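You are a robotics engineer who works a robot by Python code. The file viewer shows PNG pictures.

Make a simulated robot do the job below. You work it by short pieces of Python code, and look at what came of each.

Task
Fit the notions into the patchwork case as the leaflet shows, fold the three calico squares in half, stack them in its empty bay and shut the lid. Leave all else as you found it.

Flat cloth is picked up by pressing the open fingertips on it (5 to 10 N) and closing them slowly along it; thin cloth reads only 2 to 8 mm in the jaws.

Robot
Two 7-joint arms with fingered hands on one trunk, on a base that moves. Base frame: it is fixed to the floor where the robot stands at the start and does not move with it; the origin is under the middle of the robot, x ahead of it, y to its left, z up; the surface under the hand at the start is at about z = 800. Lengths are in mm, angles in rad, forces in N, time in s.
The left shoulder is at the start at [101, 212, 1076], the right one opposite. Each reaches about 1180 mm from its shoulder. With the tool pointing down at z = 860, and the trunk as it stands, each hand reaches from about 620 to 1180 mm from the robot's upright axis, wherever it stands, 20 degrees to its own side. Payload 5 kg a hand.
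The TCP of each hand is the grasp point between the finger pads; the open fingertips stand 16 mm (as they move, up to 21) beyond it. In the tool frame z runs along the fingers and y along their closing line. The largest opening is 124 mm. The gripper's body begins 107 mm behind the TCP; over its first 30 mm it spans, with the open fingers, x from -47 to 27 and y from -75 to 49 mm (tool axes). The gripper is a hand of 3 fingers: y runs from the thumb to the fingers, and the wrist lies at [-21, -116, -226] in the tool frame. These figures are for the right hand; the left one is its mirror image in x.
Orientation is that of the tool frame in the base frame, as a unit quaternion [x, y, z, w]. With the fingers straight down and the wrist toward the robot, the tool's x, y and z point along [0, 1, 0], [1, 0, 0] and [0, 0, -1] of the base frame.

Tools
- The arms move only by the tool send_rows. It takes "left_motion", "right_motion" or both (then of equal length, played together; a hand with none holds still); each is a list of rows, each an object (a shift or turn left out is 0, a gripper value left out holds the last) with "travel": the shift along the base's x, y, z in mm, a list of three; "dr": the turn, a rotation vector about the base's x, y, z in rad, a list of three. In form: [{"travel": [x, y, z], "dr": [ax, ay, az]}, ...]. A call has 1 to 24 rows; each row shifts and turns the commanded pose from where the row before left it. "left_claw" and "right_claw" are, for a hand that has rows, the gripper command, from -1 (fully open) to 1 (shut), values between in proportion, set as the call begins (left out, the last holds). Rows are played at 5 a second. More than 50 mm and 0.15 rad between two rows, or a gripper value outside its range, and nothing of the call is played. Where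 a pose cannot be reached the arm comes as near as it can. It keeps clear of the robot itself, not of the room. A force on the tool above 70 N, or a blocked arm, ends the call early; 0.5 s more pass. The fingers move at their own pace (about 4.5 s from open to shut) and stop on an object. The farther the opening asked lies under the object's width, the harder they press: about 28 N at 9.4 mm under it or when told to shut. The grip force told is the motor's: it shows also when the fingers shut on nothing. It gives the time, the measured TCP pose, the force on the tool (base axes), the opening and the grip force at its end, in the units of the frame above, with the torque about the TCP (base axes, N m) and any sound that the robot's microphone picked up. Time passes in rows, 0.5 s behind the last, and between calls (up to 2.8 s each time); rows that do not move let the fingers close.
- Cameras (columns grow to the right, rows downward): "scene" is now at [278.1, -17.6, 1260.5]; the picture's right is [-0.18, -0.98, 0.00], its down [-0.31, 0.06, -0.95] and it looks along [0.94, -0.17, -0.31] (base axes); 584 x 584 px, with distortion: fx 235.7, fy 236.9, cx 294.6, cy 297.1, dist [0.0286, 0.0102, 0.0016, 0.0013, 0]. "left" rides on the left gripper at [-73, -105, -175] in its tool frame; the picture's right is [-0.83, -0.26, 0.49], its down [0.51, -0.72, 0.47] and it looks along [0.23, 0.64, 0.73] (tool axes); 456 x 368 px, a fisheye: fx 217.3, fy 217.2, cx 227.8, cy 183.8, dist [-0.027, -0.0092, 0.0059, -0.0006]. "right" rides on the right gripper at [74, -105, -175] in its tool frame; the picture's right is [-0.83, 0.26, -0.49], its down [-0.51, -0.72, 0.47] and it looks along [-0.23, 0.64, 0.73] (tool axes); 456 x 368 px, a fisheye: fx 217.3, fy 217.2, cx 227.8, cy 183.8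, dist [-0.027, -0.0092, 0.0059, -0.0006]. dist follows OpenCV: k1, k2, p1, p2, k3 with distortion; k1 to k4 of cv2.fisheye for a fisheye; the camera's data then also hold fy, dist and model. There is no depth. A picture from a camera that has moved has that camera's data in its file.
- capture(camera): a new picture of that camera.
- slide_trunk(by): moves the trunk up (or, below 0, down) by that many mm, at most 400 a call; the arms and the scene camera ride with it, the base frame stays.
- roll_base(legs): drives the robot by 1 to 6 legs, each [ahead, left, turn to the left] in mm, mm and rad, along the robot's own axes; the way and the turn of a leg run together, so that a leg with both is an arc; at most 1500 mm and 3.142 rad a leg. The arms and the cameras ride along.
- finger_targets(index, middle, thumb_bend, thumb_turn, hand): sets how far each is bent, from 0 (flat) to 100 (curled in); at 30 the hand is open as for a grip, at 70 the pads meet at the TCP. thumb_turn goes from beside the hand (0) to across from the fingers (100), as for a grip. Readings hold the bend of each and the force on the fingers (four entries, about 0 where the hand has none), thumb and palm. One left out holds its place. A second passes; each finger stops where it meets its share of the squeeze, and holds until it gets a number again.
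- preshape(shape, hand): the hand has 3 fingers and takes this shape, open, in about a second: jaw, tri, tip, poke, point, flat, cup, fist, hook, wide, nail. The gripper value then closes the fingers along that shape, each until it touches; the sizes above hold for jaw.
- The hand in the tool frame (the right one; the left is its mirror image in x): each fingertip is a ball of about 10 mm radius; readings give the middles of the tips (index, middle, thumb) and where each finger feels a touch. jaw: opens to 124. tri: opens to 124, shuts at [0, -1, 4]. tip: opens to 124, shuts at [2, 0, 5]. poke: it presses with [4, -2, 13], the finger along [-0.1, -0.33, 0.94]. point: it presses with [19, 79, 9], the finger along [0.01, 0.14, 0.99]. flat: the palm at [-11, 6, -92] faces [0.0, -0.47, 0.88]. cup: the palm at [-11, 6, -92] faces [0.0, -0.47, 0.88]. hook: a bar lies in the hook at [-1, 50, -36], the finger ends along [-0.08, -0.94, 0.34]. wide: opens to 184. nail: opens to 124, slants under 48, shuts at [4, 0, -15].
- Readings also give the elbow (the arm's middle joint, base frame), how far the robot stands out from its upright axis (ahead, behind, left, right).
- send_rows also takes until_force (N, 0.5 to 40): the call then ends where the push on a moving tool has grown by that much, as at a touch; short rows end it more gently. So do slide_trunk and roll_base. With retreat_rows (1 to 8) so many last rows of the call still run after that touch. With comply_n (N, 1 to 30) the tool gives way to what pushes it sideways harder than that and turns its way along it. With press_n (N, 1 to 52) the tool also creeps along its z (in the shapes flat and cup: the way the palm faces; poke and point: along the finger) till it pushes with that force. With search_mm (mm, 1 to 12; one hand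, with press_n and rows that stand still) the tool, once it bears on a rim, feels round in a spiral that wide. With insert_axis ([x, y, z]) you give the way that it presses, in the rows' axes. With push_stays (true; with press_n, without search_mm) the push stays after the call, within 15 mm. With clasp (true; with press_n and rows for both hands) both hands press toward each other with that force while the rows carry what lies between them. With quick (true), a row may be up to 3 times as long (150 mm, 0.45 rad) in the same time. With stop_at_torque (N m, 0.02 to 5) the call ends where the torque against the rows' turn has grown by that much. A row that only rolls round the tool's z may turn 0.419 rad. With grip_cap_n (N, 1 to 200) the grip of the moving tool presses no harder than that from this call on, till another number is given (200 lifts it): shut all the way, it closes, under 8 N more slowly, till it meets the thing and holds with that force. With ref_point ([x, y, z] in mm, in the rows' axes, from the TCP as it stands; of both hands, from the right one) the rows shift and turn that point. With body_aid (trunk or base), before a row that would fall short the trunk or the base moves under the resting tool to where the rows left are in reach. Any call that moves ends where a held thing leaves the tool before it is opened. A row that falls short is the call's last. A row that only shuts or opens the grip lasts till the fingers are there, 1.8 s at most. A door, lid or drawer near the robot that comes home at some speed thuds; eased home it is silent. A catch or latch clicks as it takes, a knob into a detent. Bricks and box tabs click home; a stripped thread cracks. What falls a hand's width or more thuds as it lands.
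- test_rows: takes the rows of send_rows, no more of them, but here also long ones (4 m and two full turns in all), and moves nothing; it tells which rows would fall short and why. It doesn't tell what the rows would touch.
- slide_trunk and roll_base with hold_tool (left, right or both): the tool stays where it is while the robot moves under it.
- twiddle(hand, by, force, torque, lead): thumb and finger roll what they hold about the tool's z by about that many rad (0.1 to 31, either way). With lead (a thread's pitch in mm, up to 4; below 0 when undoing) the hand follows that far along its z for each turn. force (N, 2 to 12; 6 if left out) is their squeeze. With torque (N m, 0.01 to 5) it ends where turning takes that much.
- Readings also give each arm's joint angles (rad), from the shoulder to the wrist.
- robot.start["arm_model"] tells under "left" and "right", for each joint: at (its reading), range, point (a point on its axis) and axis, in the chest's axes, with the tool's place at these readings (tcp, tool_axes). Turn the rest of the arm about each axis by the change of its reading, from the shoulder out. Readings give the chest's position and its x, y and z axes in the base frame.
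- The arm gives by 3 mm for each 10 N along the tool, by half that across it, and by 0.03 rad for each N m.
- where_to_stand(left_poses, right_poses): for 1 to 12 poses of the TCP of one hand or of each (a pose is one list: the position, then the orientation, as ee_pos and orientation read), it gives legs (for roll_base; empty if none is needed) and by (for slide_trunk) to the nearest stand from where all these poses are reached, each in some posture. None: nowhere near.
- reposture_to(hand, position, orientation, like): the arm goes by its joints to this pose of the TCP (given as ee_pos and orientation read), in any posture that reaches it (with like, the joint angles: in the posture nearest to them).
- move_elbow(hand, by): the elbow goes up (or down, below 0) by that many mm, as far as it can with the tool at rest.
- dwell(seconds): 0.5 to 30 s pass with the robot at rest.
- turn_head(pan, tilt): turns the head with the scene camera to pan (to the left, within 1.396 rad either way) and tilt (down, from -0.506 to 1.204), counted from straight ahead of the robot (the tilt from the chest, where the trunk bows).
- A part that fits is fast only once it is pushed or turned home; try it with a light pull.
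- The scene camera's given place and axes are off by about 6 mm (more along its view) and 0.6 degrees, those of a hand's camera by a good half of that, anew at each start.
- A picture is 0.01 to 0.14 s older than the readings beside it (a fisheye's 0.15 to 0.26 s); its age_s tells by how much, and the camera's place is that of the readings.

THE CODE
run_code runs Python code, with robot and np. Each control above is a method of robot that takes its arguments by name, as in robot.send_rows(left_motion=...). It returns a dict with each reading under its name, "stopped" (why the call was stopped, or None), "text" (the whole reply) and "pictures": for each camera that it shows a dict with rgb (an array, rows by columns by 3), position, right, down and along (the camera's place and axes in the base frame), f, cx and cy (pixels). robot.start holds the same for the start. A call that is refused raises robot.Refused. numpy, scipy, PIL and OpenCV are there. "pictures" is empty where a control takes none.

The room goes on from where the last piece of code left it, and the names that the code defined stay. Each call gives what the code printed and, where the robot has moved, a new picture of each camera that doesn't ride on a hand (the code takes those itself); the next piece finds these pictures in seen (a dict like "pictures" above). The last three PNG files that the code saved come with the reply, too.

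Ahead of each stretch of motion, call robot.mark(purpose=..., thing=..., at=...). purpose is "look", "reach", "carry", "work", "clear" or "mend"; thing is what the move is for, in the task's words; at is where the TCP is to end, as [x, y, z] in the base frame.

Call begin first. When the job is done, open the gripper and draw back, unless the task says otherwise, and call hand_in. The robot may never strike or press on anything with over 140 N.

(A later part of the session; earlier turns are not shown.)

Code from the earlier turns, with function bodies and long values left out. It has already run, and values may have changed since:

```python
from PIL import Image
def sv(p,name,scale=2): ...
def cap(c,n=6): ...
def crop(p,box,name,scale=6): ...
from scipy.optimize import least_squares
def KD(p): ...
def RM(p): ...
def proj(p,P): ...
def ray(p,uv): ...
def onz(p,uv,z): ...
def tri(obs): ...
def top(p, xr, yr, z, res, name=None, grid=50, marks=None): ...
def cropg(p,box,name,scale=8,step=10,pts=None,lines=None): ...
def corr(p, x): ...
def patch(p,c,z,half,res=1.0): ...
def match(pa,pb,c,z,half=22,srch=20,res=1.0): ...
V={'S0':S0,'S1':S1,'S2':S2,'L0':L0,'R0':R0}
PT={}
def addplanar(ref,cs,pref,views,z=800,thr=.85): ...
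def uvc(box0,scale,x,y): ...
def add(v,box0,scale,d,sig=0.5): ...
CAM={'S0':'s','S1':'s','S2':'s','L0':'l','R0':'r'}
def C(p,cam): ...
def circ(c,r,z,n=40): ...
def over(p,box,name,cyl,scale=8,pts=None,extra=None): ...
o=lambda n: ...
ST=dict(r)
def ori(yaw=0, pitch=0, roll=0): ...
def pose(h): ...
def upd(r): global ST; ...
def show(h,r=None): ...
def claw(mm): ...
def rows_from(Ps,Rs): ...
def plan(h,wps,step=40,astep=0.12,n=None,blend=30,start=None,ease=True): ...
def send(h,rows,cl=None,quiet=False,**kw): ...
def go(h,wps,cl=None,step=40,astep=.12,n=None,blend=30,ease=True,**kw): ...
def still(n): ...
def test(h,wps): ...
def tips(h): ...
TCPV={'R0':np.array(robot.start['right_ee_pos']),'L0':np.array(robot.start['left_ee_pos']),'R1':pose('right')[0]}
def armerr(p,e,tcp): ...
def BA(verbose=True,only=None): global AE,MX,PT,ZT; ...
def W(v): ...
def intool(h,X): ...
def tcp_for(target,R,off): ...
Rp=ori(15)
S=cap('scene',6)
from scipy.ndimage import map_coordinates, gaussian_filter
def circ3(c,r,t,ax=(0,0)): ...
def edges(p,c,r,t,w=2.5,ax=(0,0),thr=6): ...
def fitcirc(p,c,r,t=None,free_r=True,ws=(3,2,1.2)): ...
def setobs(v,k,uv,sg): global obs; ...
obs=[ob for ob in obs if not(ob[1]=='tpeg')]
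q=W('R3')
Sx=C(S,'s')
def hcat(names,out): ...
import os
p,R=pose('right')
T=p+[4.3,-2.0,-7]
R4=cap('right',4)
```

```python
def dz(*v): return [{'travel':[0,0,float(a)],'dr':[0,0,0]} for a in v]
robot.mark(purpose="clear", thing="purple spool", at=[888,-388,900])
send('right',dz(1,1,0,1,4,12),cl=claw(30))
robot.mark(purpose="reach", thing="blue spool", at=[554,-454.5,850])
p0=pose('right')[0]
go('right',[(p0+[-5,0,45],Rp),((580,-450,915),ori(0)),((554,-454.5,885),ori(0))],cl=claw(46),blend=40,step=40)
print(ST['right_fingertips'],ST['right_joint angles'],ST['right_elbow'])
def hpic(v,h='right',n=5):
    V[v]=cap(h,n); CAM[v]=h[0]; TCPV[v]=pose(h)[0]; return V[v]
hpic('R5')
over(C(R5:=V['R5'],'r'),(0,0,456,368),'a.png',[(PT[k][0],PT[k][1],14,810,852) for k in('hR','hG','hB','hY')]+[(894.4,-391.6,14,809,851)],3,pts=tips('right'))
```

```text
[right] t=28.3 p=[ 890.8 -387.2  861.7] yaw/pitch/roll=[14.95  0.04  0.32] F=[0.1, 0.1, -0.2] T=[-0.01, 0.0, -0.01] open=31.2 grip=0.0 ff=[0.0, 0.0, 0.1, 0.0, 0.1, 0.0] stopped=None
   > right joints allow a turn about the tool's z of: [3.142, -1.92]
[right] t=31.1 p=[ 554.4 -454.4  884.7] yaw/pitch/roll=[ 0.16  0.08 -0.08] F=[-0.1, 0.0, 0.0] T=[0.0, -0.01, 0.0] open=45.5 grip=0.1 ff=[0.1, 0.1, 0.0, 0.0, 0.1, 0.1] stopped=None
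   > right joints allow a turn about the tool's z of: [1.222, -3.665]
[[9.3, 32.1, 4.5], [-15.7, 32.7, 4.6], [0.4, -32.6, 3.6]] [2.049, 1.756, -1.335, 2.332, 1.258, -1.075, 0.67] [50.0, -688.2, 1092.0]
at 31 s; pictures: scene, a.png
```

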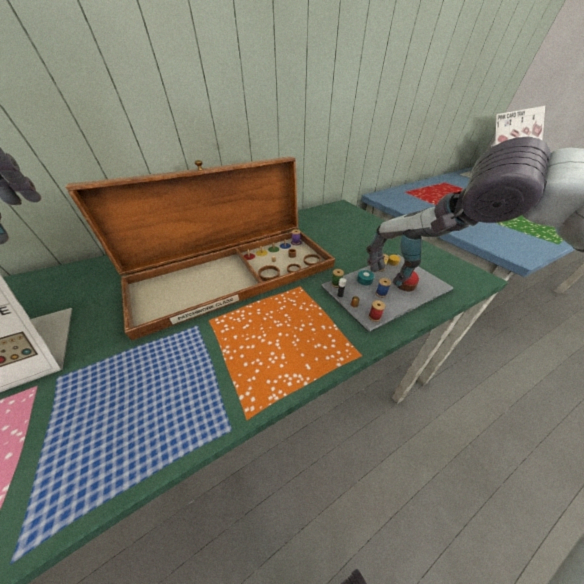

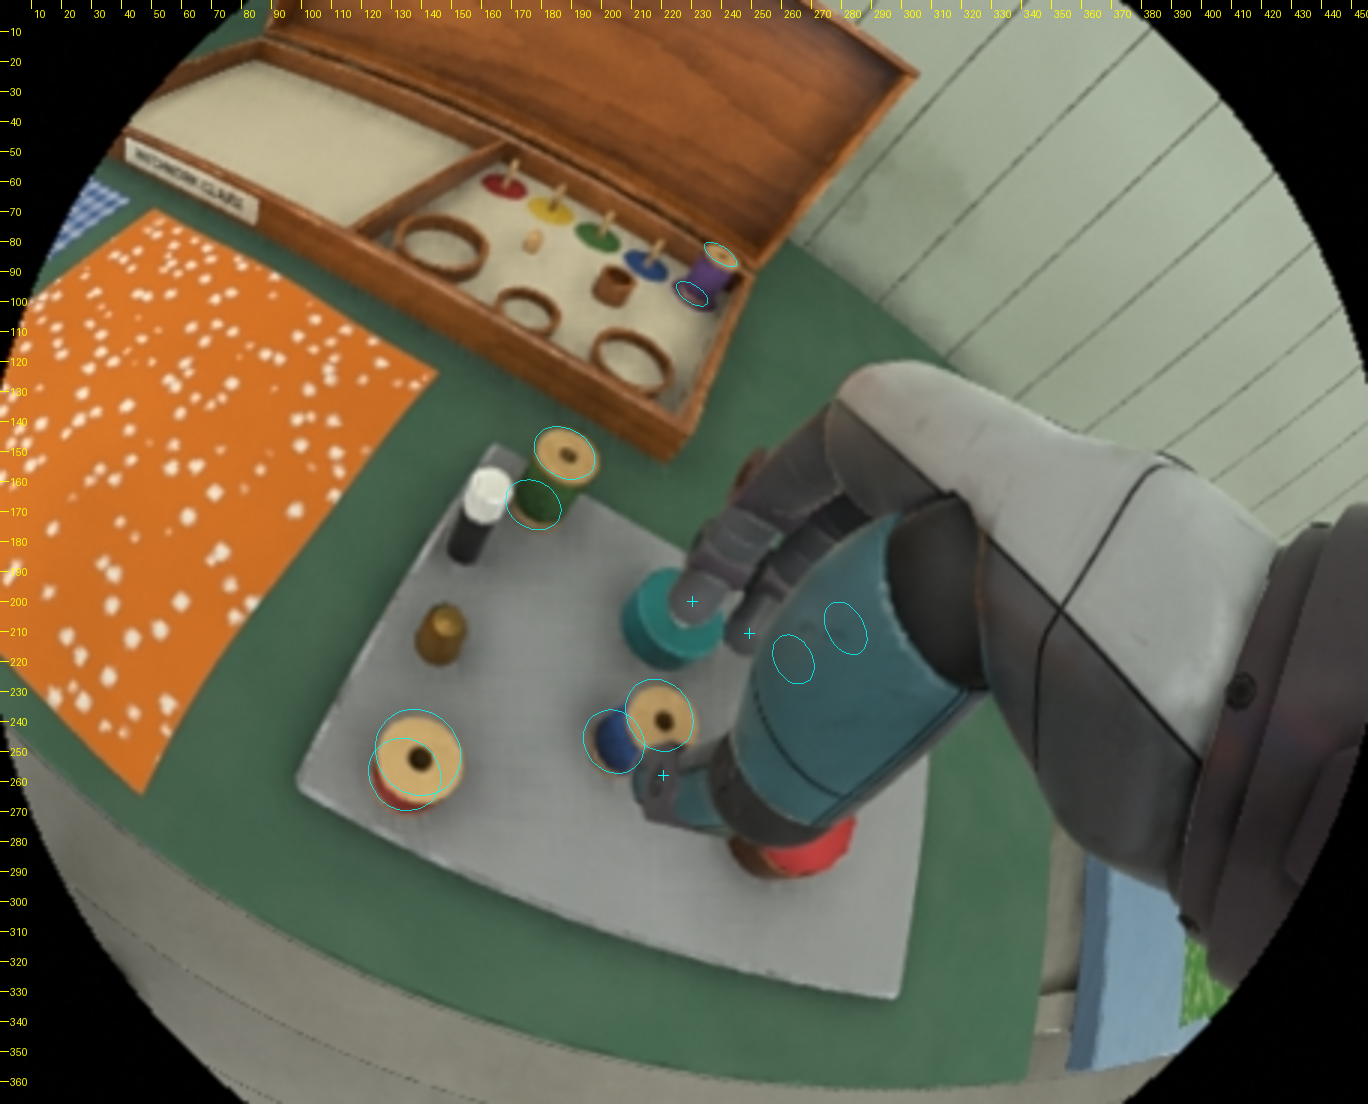

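```python
def locate(v,circles,cloth=True,verbose=True,rotsig=.004):
    q=C(V[v],CAM[v]); F=[]
    for k,rad in circles:
        c=PT[k].copy()
        if rad<6: # dark hole: find darkest blob near
            uv=proj(q,c); g=gaussian_filter(q['rgb'].astype(float).mean(-1),1.2); u0,v0=int(round(uv[0])),int(round(uv[1]))
            w=g[v0-4:v0+5,u0-4:u0+5]; i,j=np.unravel_index(w.argmin(),w.shape); c=onz(q,(u0-4+j,v0-4+i),c[2])
            c,rr,e,n=fitcirc(q,c,rad,ws=(1.5,1))
        else: c,rr,e,n=fitcirc(q,c,rad,free_r=False,ws=(4,2.5,1.2))
        if e<.35 and n>25: F.append((k,proj(q,c),.25))
    if cloth:
        for n in PT:
            if n.startswith('c_or'):
                m=match(W('S2'),q,PT[n],800.5,half=18,srch=10)
                if m and m[0]>.9: F.append((n,m[1],.6))
    X=np.array([PT[f[0]] for f in F]); U=np.array([f[1] for f in F]); sg=np.array([f[2] for f in F])[:,None]
    pa=np.array([3,3,3,rotsig,rotsig,rotsig])
    s=least_squares(lambda e:np.concatenate([((proj(armerr(q,e,TCPV[v]),X)-U)/sg).ravel(),e/pa]),np.zeros(6),loss='soft_l1',x_scale=pa)
    AE[v]=s.x
    for f in F: setobs(v,*f)
    if verbose:
        with np.printoptions(precision=4): print(v,'arm err',s.x,len(F))
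        print({f[0]:np.round(proj(W(v),PT[f[0]])-f[1],1).tolist() for f in F if not f[0].startswith('c_')})
    return s.x
e=locate('R5',[('hR',3.7),('hG',3.7),('hB',3.7),('dR',19.2),('dY',19.2),('dG',19.2),('dB',19.2)])
print('blue told',PT['hB']-e[:3])
```

```text
R5 arm err [ 2.1057  1.7667 -1.338   0.0011 -0.0005  0.0023] 30
{'hR': [0.1, 0.0], 'hG': [-0.0, 0.1], 'hB': [-0.1, -0.2], 'dR': [0.0, -0.0], 'dY': [-0.0, -0.0], 'dG': [0.1, 0.1], 'dB': [0.0, -0.0]}
blue told [ 553.04 -459.38  853.1 ]
at 31 s; pictures: none, as the robot has not moved
```

```python
def grip_spool(name,P,R,zoff=-2.0,op=15.5):
    T=tcp_for(P,R,np.array([-4.5,1.2,0])); T[2]=P[2]+zoff
    robot.mark(purpose="reach", thing=name, at=T.tolist())
    p0=pose('right')[0]
    go('right',[([T[0],T[1],(p0[2]+T[2])/2+4],R),(T,R)],step=16,blend=8,quiet=True)
    send('right',still(5),cl=claw(op),grip_cap_n=18)
    print(ST['right_fingertips'])
def spool_in_hand(p,guess=(241,225),name=None):
    q=C(p,'r'); P,R=pose('right')
    g=gaussian_filter(q['rgb'].astype(float).mean(-1),1.2); u0,v0=guess
    w=g[v0-4:v0+7,u0-6:u0+4]; i,j=np.unravel_index(w.argmin(),w.shape); uv=(u0-6+j,v0-4+i)
    c,rr,e,n=fitcirc(q,onz(q,uv,P[2]+6),3.75,ws=(1.5,1),free_r=False); uv=proj(q,c)
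    tc=np.array(ST.get('right_touch',[]),float); ft=np.array(ST['right_fingertips'],float)
    cc=least_squares(lambda x:np.linalg.norm(ft[:,:2]-x[:2],axis=1)-x[2],[-4,1,21]).x
    out=[]
    for zt in(-2,-4,-6,-8,-10): out.append(intool('right',onz(q,uv,P[2]-zt)))
    print('hole uv',uv,'e',round(e,2),'tips circle',cc); print(np.array(out))
    return uv
grip_spool('blue spool',PT['hB']-e[:3],ori(0))
G=cap('right',4); uv=spool_in_hand(G); cropg(G,(190,190,270,270),'a.png',8,pts=[uv])
```

```text
[right] t=34.2 p=[ 551.8 -454.8  851.3] yaw/pitch/roll=[-0.32  0.   -0.16] F=[-0.1, 0.1, 0.0] T=[-0.02, -0.02, -0.01] open=22.1 grip=12.2 ff=[5.3, 5.1, 0.0, 0.1, 8.2, 0.0] stopped=None
   > left_mean force: [-0.19, 0.18, 0.0]
   > right_mean force: [-0.1, 0.09, 0.13]
   > right_touch: [[2.9, 13.9, 4.3], [-11.2, 14.4, 5.2], [-0.4, -9.7, 2.5]]
   > right joints allow a turn about the tool's z of: [1.396, -3.665]
[[9.1, 17.9, 3.8], [-15.7, 19.6, 5.0], [0.2, -19.3, 1.3]]
hole uv [239.44 225.1 ] e 0.11 tips circle [-4.48  1.49 21.31]
[[-5.69  5.51 -1.98]
 [-4.76  4.22 -3.99]
 [-3.84  2.93 -5.99]
 [-2.92  1.64 -7.99]
 [-2.    0.36 -9.99]]
at 34 s; pictures: scene, a.png
```

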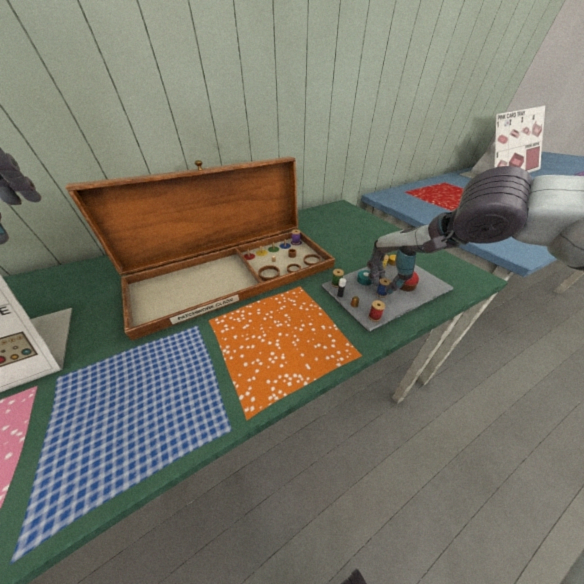

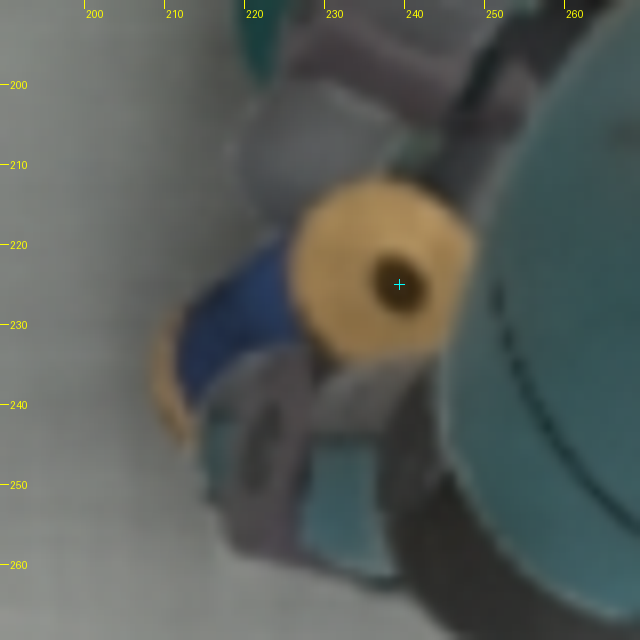

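```python
EC=np.array([-0.8,0.47,-4.5])  # arm error at the case
def carry_spool(name,key,off,Rp,hover=884):
    T=tcp_for(PT[key]-EC,Rp,np.array(off)*[1,1,0]); T[2]=hover
    robot.mark(purpose="carry", thing=name, at=[T[0],T[1],851])
    p0,R0_=pose('right')
    go('right',[([p0[0],p0[1],930],R0_),((T[0]-30,T[1]-10,925),Rp),(T,Rp)],blend=45,step=38)
    print(ST['right_elbow'])
def spool_fit(v,zt,key,name='a.png',h=41.5):
    q=C(V[v],'r'); P,R=pose('right')
    uv=spool_in_hand(V[v]); X=onz(q,uv,P[2]-zt)
    # bottom rim arc
    B=X-[0,0,h]; t=np.linspace(0,2*np.pi,180,endpoint=False); U=proj(q,circ3(B,14,t)); k=(U[:,0]<U[:,0].min()+2.2)
    e=AE[v]; Xw=armerr({'position':X,'right':X,'down':X,'along':X},e,TCPV[v])['position']
    print('spool top world',Xw,'tool',intool('right',X),'shift to peg',(PT[key]-Xw)[:2])
    over(W(v),(150,180,270,280),name,[(Xw[0],Xw[1],14,Xw[2]-h,Xw[2]),(PT[key][0],PT[key][1],19.2,809,809),(PT[key][0],PT[key][1],2.7,809,835)],9)
    return (PT[key]-Xw)[:2],Xw
Rp=ori(6)
carry_spool('blue spool','dB',(-4.7,4.1,0),Rp)
hpic('R6'); locate('R6',[('dR',19.2),('dY',19.2),('dG',19.2),('dB',19.2),('sock',8.85)],cloth=True)
sh,Xw=spool_fit('R6',-4.2,'dB')
```

```text
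[right] t=37.5 p=[ 890.  -344.9  883.7] yaw/pitch/roll=[6.16 0.01 0.16] F=[-0.2, 0.1, 0.0] T=[-0.02, -0.04, -0.01] open=21.8 grip=18.2 ff=[8.9, 8.5, 0.0, 0.0, 12.9, 0.1] stopped=None
   > right_touch: [[2.9, 13.0, 4.3], [-12.1, 14.7, 4.2], [0.3, -10.1, 2.9]]
   > right joints allow a turn about the tool's z of: [2.967, -2.094]
[393.9, -590.9, 1045.1]
R6 arm err [-1.4209  1.0581 -4.7742 -0.0019  0.0003  0.0003] 5
{'dR': [-0.1, 0.0], 'dY': [-0.1, 0.1], 'dG': [0.1, 0.0], 'dB': [0.2, 0.1], 'sock': [-0.1, -0.3]}
hole uv [239.89 225.33] e 0.11 tips circle [-4.91  2.15 20.76]
[[ -6.38   5.56  -2.02]
 [ -5.45   4.28  -4.01]
 [ -4.52   2.99  -6.01]
 [ -3.58   1.7   -8.01]
 [ -2.65   0.42 -10.01]]
spool top world [ 893.28 -348.73  883.13] tool [-5.36  4.15 -4.21] shift to peg [-0.22  0.74]
at 37 s; pictures: scene, a.png
```

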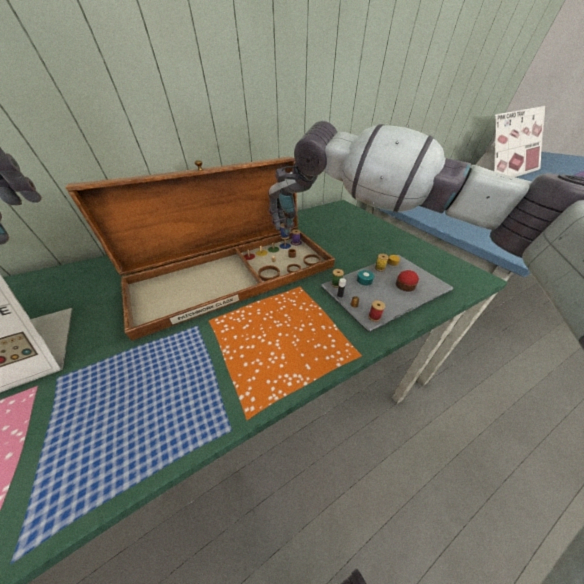

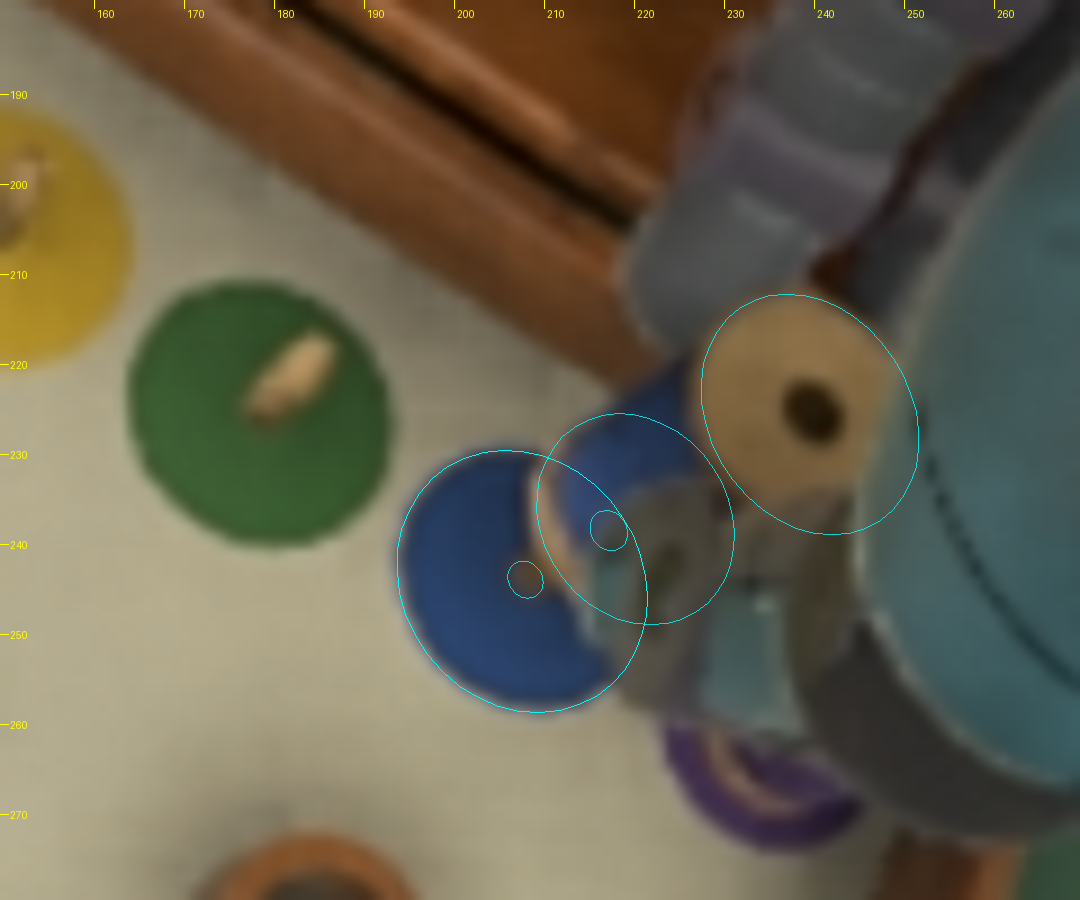

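```python
def lower(h,sh,depth,f=3,first=4,st=3.6):
    rows=[{'travel':[float(sh[0]),float(sh[1]),-1.0],'dr':[0,0,0]}]
    n=int(np.ceil((depth-1)/st)); rows+=dz(*([-(depth-1)/n]*n))
    return send(h,rows,until_force=f)
r=lower('right',sh+[.4,0],38)
G=cap('right',3); cropg(G,(170,180,270,280),'a.png',8)
```

```text
[right] t=40.5 p=[ 890.1 -343.3  850.7] yaw/pitch/roll=[6.16 0.09 0.08] F=[0.1, -0.1, 0.3] T=[-0.03, -0.02, 0.0] open=20.8 grip=12.4 ff=[5.6, 7.4, 0.1, 0.0, 8.3, 0.0] stopped=stopped in row 12 (right hand): the force on the tool changed by as much as was asked; the commanded pose now lies on the row's line, as far along as the tool got
   > right_touch: [[3.3, 12.7, 4.6], [-11.3, 14.1, 5.1], [-1.0, -10.7, 3.4]]
   > right joints allow a turn about the tool's z of: [2.967, -2.269]
   > stopped in row 12 (right hand): the force on the tool changed by as much as was asked; the commanded pose now lies on the row's line, as far along as the tool got
at 40 s; pictures: scene, a.png
```

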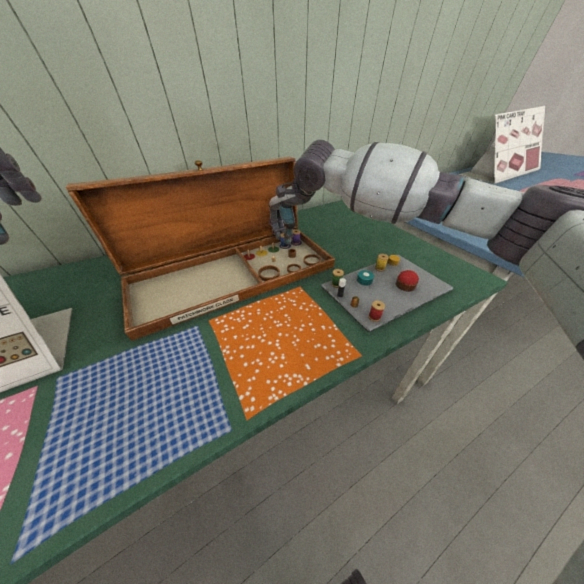

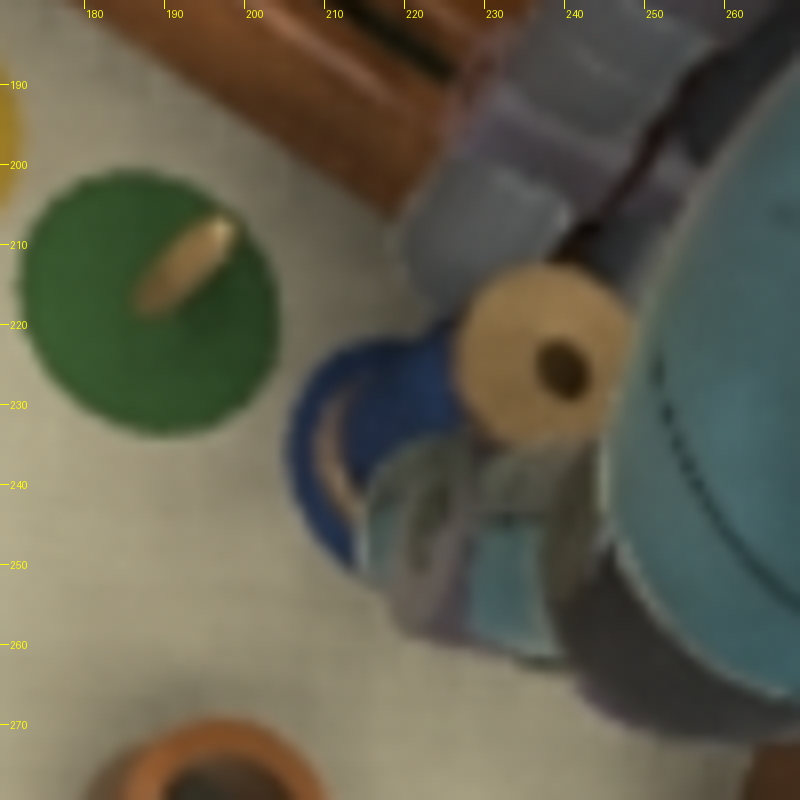

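```python
ET=np.array([2.1,1.8,-1.3])
def release_up(name,op=30,up=14):
    p0=pose('right')[0]
    robot.mark(purpose="clear", thing=name, at=(p0+[0,0,up]).tolist())
    send('right',dz(0,0,0.5,up*.3,up*.7),cl=claw(op),quiet=True)
def to_hover(name,P,R,op,off=(-4.5,1.2,0),z=887,zt=922):
    T=tcp_for(P,R,np.array(off,float)); T[2]=z
    robot.mark(purpose="reach", thing=name, at=[T[0],T[1],float(P[2])])
    p0,R0_=pose('right'); d=(p0-T)[:2]; d=d/np.linalg.norm(d)*20
    go('right',[([p0[0]-4,p0[1],zt],R0_),([T[0]+d[0],T[1]+d[1],zt],R),(T,R)],cl=claw(op),blend=40,step=40)
release_up('blue spool')
Rg=ori(30)
to_hover('green spool',PT['hG']-ET,Rg,44,z=892)
hpic('R7'); e=locate('R7',[('hR',3.7),('hG',3.7),('dR',19.2),('dY',19.2),('dG',19.2)])
over(W('R7'),(60,0,380,330),'a.png',[(PT[k][0],PT[k][1],14,810,852) for k in('hR','hG','hY')]+[(PT[k][0],PT[k][1],14,809,850.5) for k in('dP','dB')],4,pts=tips('right')+e[:3])
print(PT['hG']-e[:3], 'needle in tool',intool('right',PT['ncap']-e[:3]))
```

```text
[right] t=45.2 p=[ 636.5 -377.8  892.1] yaw/pitch/roll=[30.1  -0.14 -0.21] F=[-0.3, -0.1, -0.3] T=[0.02, -0.05, 0.0] open=42.1 grip=0.0 ff=[0.0, 0.0, 0.0, 0.0, 0.0, 0.0] stopped=None
   > right joints allow a turn about the tool's z of: [2.618, -3.142]
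R7 arm err [ 0.039   1.1548 -3.1398  0.0009 -0.0011 -0.0004] 37
{'hR': [0.1, -0.3], 'hG': [-0.2, 0.0], 'dR': [0.1, 0.0], 'dY': [-0.0, 0.1], 'dG': [0.3, -0.0]}
[ 641.88 -380.22  855.35] needle in tool [ 31.99 -22.74  27.43]
at 45 s; pictures: scene, a.png
```

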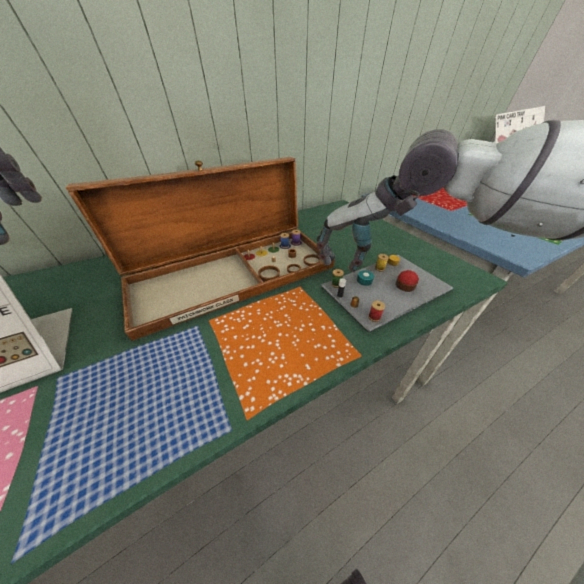

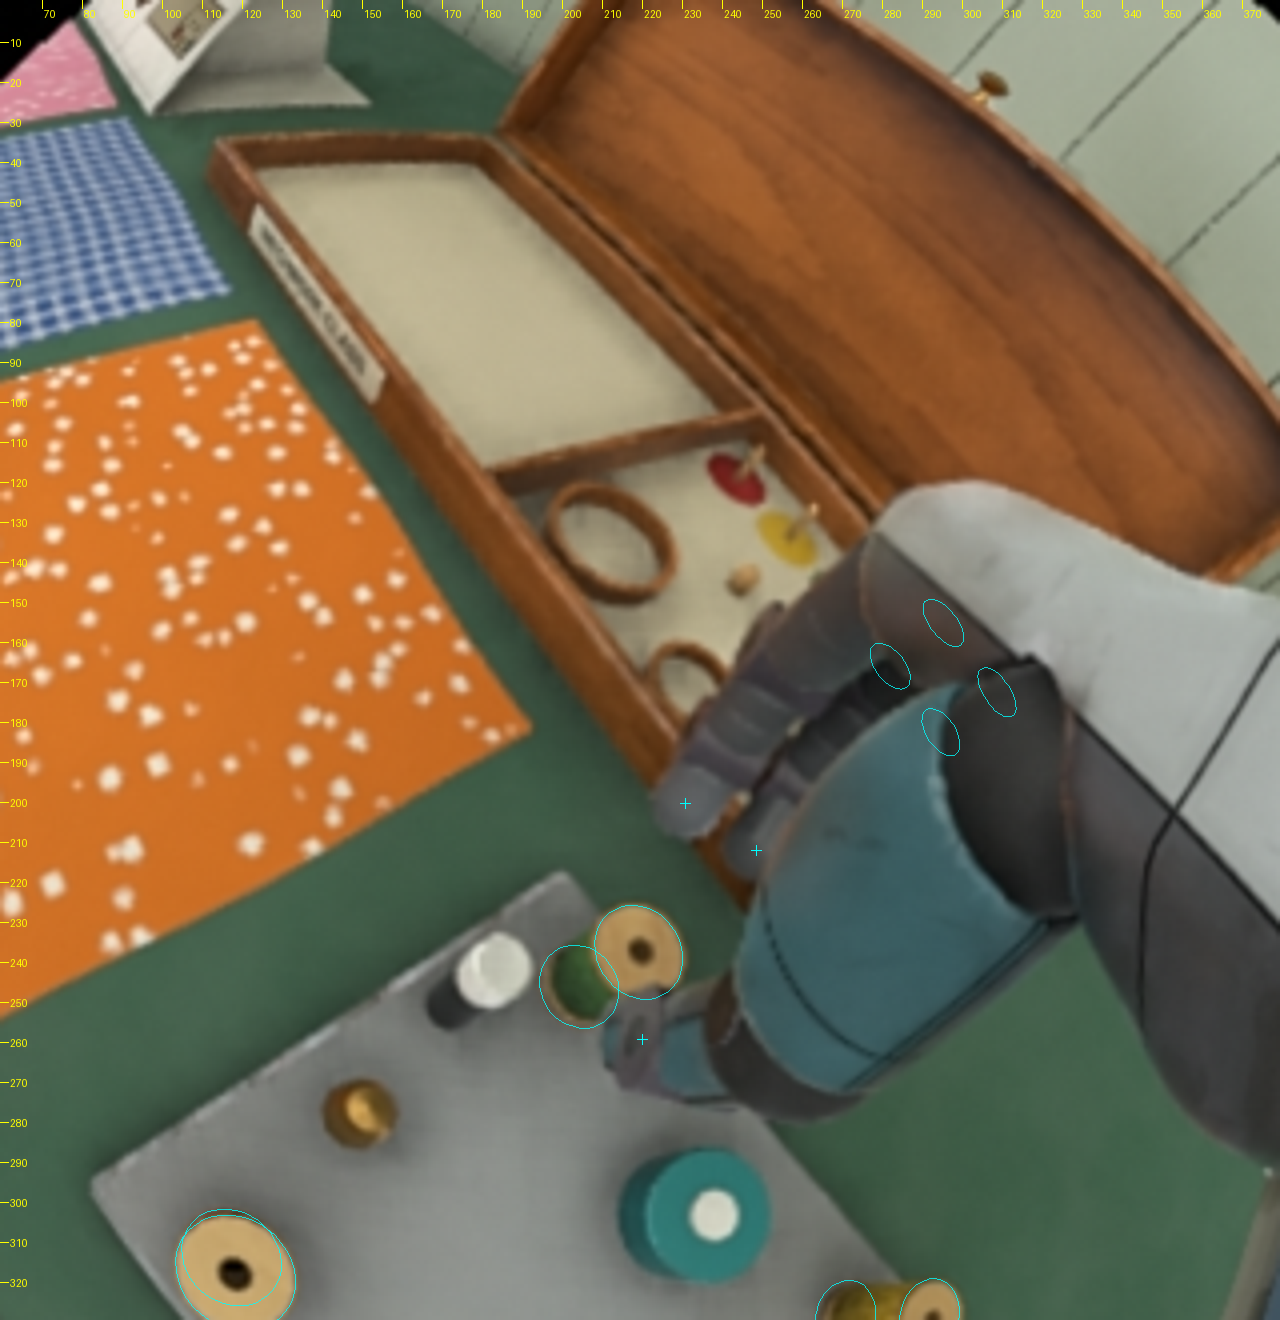

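```python
obs=[ob for ob in obs if not(ob[0]=='R7' and ob[1]=='dG')]
def held_ok():
    ft=np.array(ST['right_fingertips']); ff=ST['right_finger forces']
    return abs(ft[0,1]-ft[1,1])<6 and min(ff[0],ff[1])>1.5 and ST['right_opening']>17
def off_from(p,zt):
    uv=spool_in_hand(p); P,R=pose('right'); return intool('right',onz(C(p,'r'),uv,P[2]-zt))
grip_spool('green spool',PT['hG']-e[:3],Rg,zoff=-2.5)
off=off_from(cap('right',3),-4.7)
if held_ok():
    EC=np.array([-1.4,1.0,-4.7])
    carry_spool('green spool','dG',off,Rp)
    hpic('R8'); locate('R8',[('dR',19.2),('dY',19.2),('dG',19.2),('sock',8.85)])
    sh,Xw=spool_fit('R8',-4.7,'dG')
```

```text
[right] t=48.1 p=[ 639.2 -377.4  853.3] yaw/pitch/roll=[30.1  -0.1  -0.06] F=[-0.1, 0.1, 0.0] T=[-0.02, -0.01, 0.0] open=19.0 grip=13.4 ff=[8.0, 7.9, 0.0, 0.0, 11.0, 0.0] stopped=None
   > left_mean force: [-0.22, -0.07, -0.1]
   > right_mean force: [-0.02, 0.03, 0.06]
   > right_touch: [[4.0, 12.4, 3.4], [-11.0, 14.6, 5.2], [-1.1, -11.3, 2.0]]
   > right joints allow a turn about the tool's z of: [2.618, -3.316]
[[8.6, 17.2, 5.2], [-15.9, 20.0, 5.1], [1.6, -18.7, 2.6]]
hole uv [238.73 225.75] e 0.1 tips circle [-5.62  1.34 21.3 ]
[[ -5.57   4.75  -2.  ]
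 [ -4.65   3.48  -4.  ]
 [ -3.74   2.2   -6.  ]
 [ -2.82   0.93  -8.  ]
 [ -1.9   -0.34 -10.  ]]
[right] t=50.9 p=[ 890.4 -300.8  884.5] yaw/pitch/roll=[ 5.75 -0.06  0.41] F=[-0.2, 0.0, -0.1] T=[0.0, -0.03, 0.0] open=19.0 grip=10.6 ff=[4.7, 5.8, 0.0, 0.0, 8.4, 0.0] stopped=None
   > right_touch: [[4.4, 12.2, 4.1], [-10.8, 13.2, 3.6], [-0.9, -10.3, 2.5]]
   > right joints allow a turn about the tool's z of: [2.967, -2.269]
[412.0, -574.7, 1037.9]
R8 arm err [-3.7526 -0.1355 -2.9591 -0.0007  0.0003  0.0012] 4
{'dR': [-0.1, -0.0], 'dY': [-0.0, 0.1], 'dG': [0.2, -0.0], 'sock': [-0.0, -0.1]}
hole uv [238.64 226.36] e 0.19 tips circle [-4.86  1.19 20.92]
[[ -5.22   3.74  -2.04]
 [ -4.3    2.47  -4.03]
 [ -3.39   1.21  -6.03]
 [ -2.47  -0.05  -8.02]
 [ -1.56  -1.31 -10.01]]
spool top world [ 889.08 -304.72  886.24] tool [-3.98  2.03 -4.73] shift to peg [3.24 0.14]
at 51 s; pictures: scene, a.png
```

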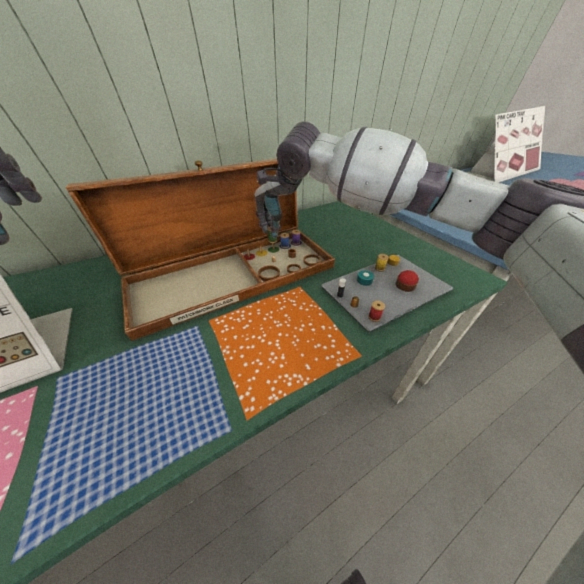

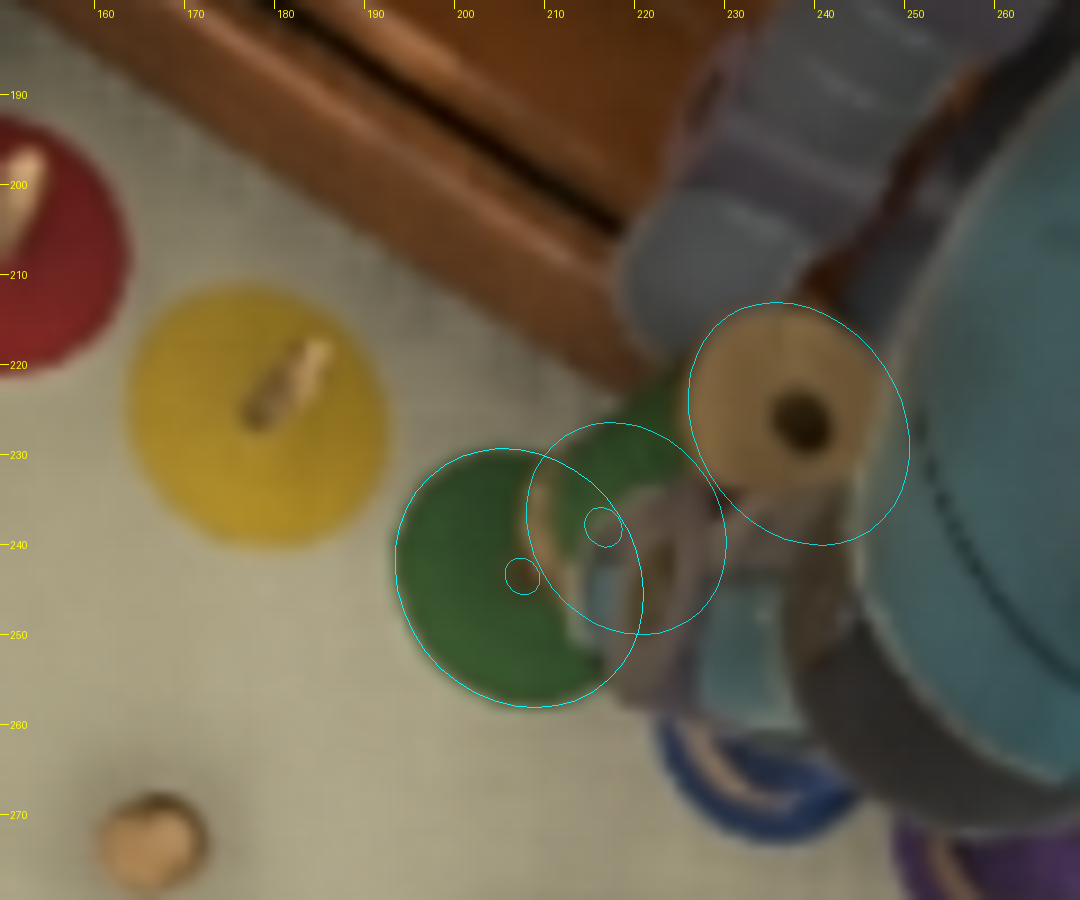

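```python
r=lower('right',np.array([2.6,0.3]),38)
G=cap('right',3); cropg(G,(170,180,270,280),'a.png',6)
```

```text
[right] t=53.7 p=[ 892.2 -301.   853.2] yaw/pitch/roll=[5.75 0.1  0.4 ] F=[-0.4, 0.1, 0.0] T=[0.02, 0.0, 0.01] open=17.7 grip=8.9 ff=[6.1, 7.1, 0.0, 0.0, 7.5, 0.0] stopped=stopped in row 12 (right hand): the force on the tool changed by as much as was asked; the commanded pose now lies on the row's line, as far along as the tool got
   > right_touch: [[2.7, 11.7, 4.0], [-11.1, 14.3, 3.5], [-0.6, -12.4, 4.6]]
   > right joints allow a turn about the tool's z of: [2.793, -2.443]
   > stopped in row 12 (right hand): the force on the tool changed by as much as was asked; the commanded pose now lies on the row's line, as far along as the tool got
at 54 s; pictures: scene, a.png
```

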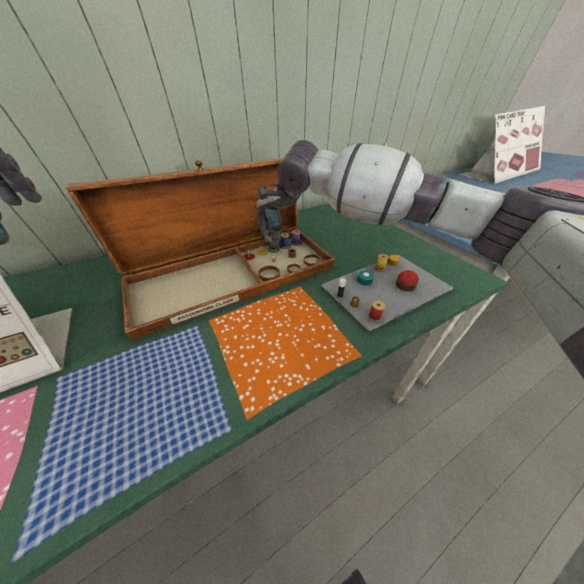

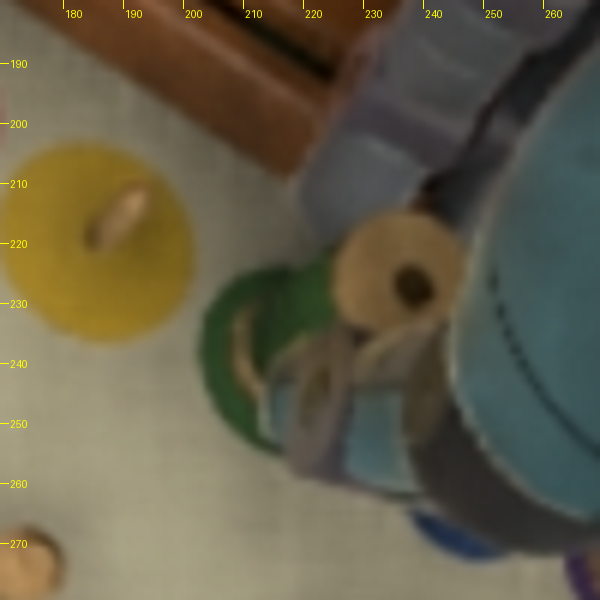

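```python
robot.mark(purpose="work", thing="green spool", at=[892.2,-301,850])
r=send('right',dz(-1.5,-1.5,-1.5,-1.5),until_force=5)
G=cap('right',3); cropg(G,(170,180,270,280),'a.png',6)
```

```text
[right] t=55.0 p=[ 891.9 -300.9  852.4] yaw/pitch/roll=[5.75 0.1  0.4 ] F=[0.0, 0.0, 1.0] T=[0.03, -0.01, 0.01] open=18.7 grip=10.7 ff=[6.9, 7.5, 0.0, 0.1, 8.7, 0.1] stopped=stopped in row 4 (right hand): the force on the tool changed by as much as was asked; the commanded pose now lies on the row's line, as far along as the tool got
   > right_touch: [[2.5, 12.0, 3.8], [-11.6, 14.4, 3.5], [-0.9, -12.1, 2.7]]
   > right joints allow a turn about the tool's z of: [2.793, -2.443]
   > stopped in row 4 (right hand): the force on the tool changed by as much as was asked; the commanded pose now lies on the row's line, as far along as the tool got
at 55 s; pictures: scene, a.png
```

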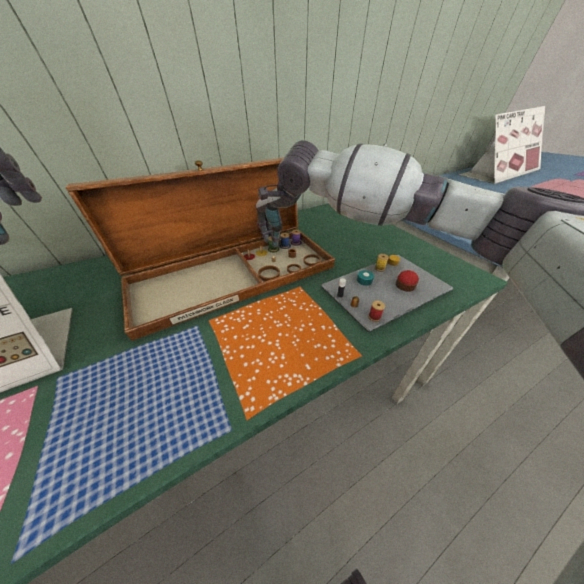

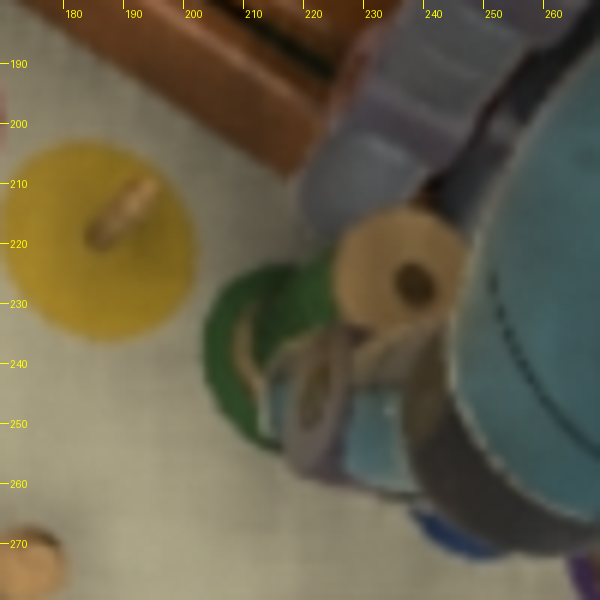

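```python
release_up('green spool')
Ry=ori(0)
ET=np.array([1.0,1.4,-2.2])
to_hover('yellow spool',PT['hY']-ET,Ry,44,z=888)
hpic('R9'); e=locate('R9',[('hR',3.7),('hY',3.7),('dR',19.2),('dY',19.2)])
over(W('R9'),(40,20,320,300),'a.png',[(PT[k][0],PT[k][1],14,810,852) for k in('hR','hY')]+[(PT[k][0],PT[k][1],14,809,850.5) for k in('dP','dB','dG')],4,pts=tips('right')+e[:3])
print(PT['hY']-e[:3])
```

```text
[right] t=60.1 p=[ 639.1 -531.8  887.8] yaw/pitch/roll=[ 0.32 -0.32 -0.16] F=[0.0, 0.0, 0.0] T=[0.0, 0.0, 0.0] open=42.9 grip=0.0 ff=[0.0, 0.1, 0.0, 0.0, 0.0, 0.0] stopped=None
   > right joints allow a turn about the tool's z of: [2.443, -3.316]
R9 arm err [ 1.5682  1.3218 -3.7143 -0.0006 -0.0014  0.002 ] 11
{'hR': [0.0, 0.1], 'hY': [-0.1, -0.2], 'dR': [0.0, -0.0], 'dY': [0.1, 0.0]}
[ 640.39 -536.18  855.71]
at 60 s; pictures: scene, a.png
```

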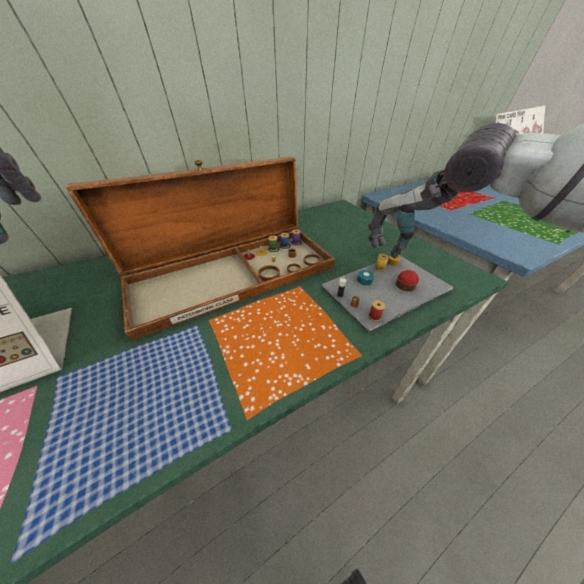

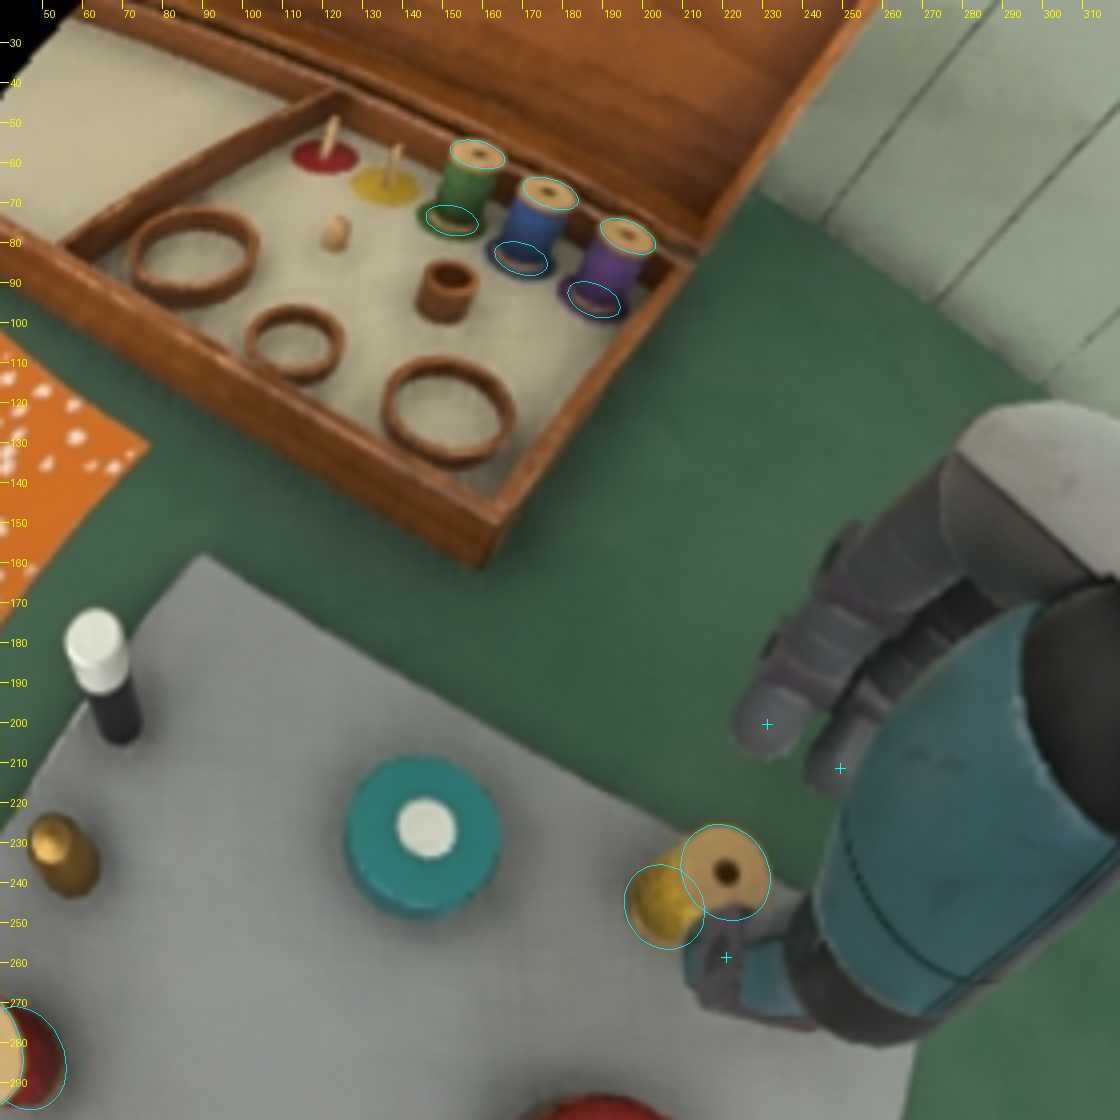

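```python
grip_spool('yellow spool',PT['hY']-e[:3],Ry,zoff=-3.5)
off=off_from(cap('right',3),-4.7)
if held_ok():
    EC=np.array([-2.2,0.6,-4.2])
    carry_spool('yellow spool','dY',off,Rp)
    hpic('R10'); locate('R10',[('dR',19.2),('dY',19.2),('sock',8.85)])
    sh,Xw=spool_fit('R10',-4.7,'dY')
```

```text
[right] t=62.9 p=[ 640.  -531.5  852.4] yaw/pitch/roll=[-0.08  0.24 -0.08] F=[-0.2, 0.0, 0.1] T=[-0.01, -0.01, 0.0] open=20.3 grip=11.2 ff=[5.4, 4.6, 0.1, 0.0, 9.1, 0.0] stopped=None
   > left_mean force: [0.0, 0.4, -0.16]
   > right_mean force: [-0.14, -0.05, 0.17]
   > right_touch: [[3.7, 12.1, 4.0], [-11.9, 13.6, 3.6], [-1.4, -9.3, 3.1]]
   > right joints allow a turn about the tool's z of: [2.443, -3.316]
[[8.3, 18.1, 4.2], [-16.0, 19.9, 4.4], [1.1, -19.2, 2.6]]
hole uv [238.64 226.01] e 0.12 tips circle [-5.16  1.35 21.48]
[[ -5.16   4.    -1.98]
 [ -4.24   2.73  -3.98]
 [ -3.32   1.46  -5.99]
 [ -2.4    0.19  -8.  ]
 [ -1.48  -1.08 -10.  ]]
[right] t=66.4 p=[ 890.7 -258.   884.2] yaw/pitch/roll=[ 5.84 -0.24  0.09] F=[0.1, 0.0, 0.2] T=[-0.01, 0.03, 0.0] open=20.8 grip=10.1 ff=[5.2, 4.9, 0.1, 0.0, 8.3, 0.0] stopped=None
   > right_touch: [[3.2, 10.9, 4.1], [-12.1, 13.1, 3.8], [-1.3, -10.4, 3.2]]
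   > right joints allow a turn about the tool's z of: [2.793, -2.443]
[432.0, -557.0, 1034.9]
R10 arm err [ 0.1269 -0.1783 -6.6623  0.0004 -0.0006 -0.0006] 3
{'dR': [-0.0, 0.0], 'dY': [0.1, 0.0], 'sock': [-0.1, -0.0]}
hole uv [238.66 225.9 ] e 0.09 tips circle [-5.78  1.39 21.14]
[[ -5.09   4.4   -2.03]
 [ -4.18   3.14  -4.02]
 [ -3.26   1.87  -6.01]
 [ -2.35   0.61  -8.01]
 [ -1.43  -0.66 -10.  ]]
spool top world [ 893.91 -261.75  882.24] tool [-3.86  2.69 -4.72] shift to peg [-2.91  0.55]
at 66 s; pictures: scene, a.png
```

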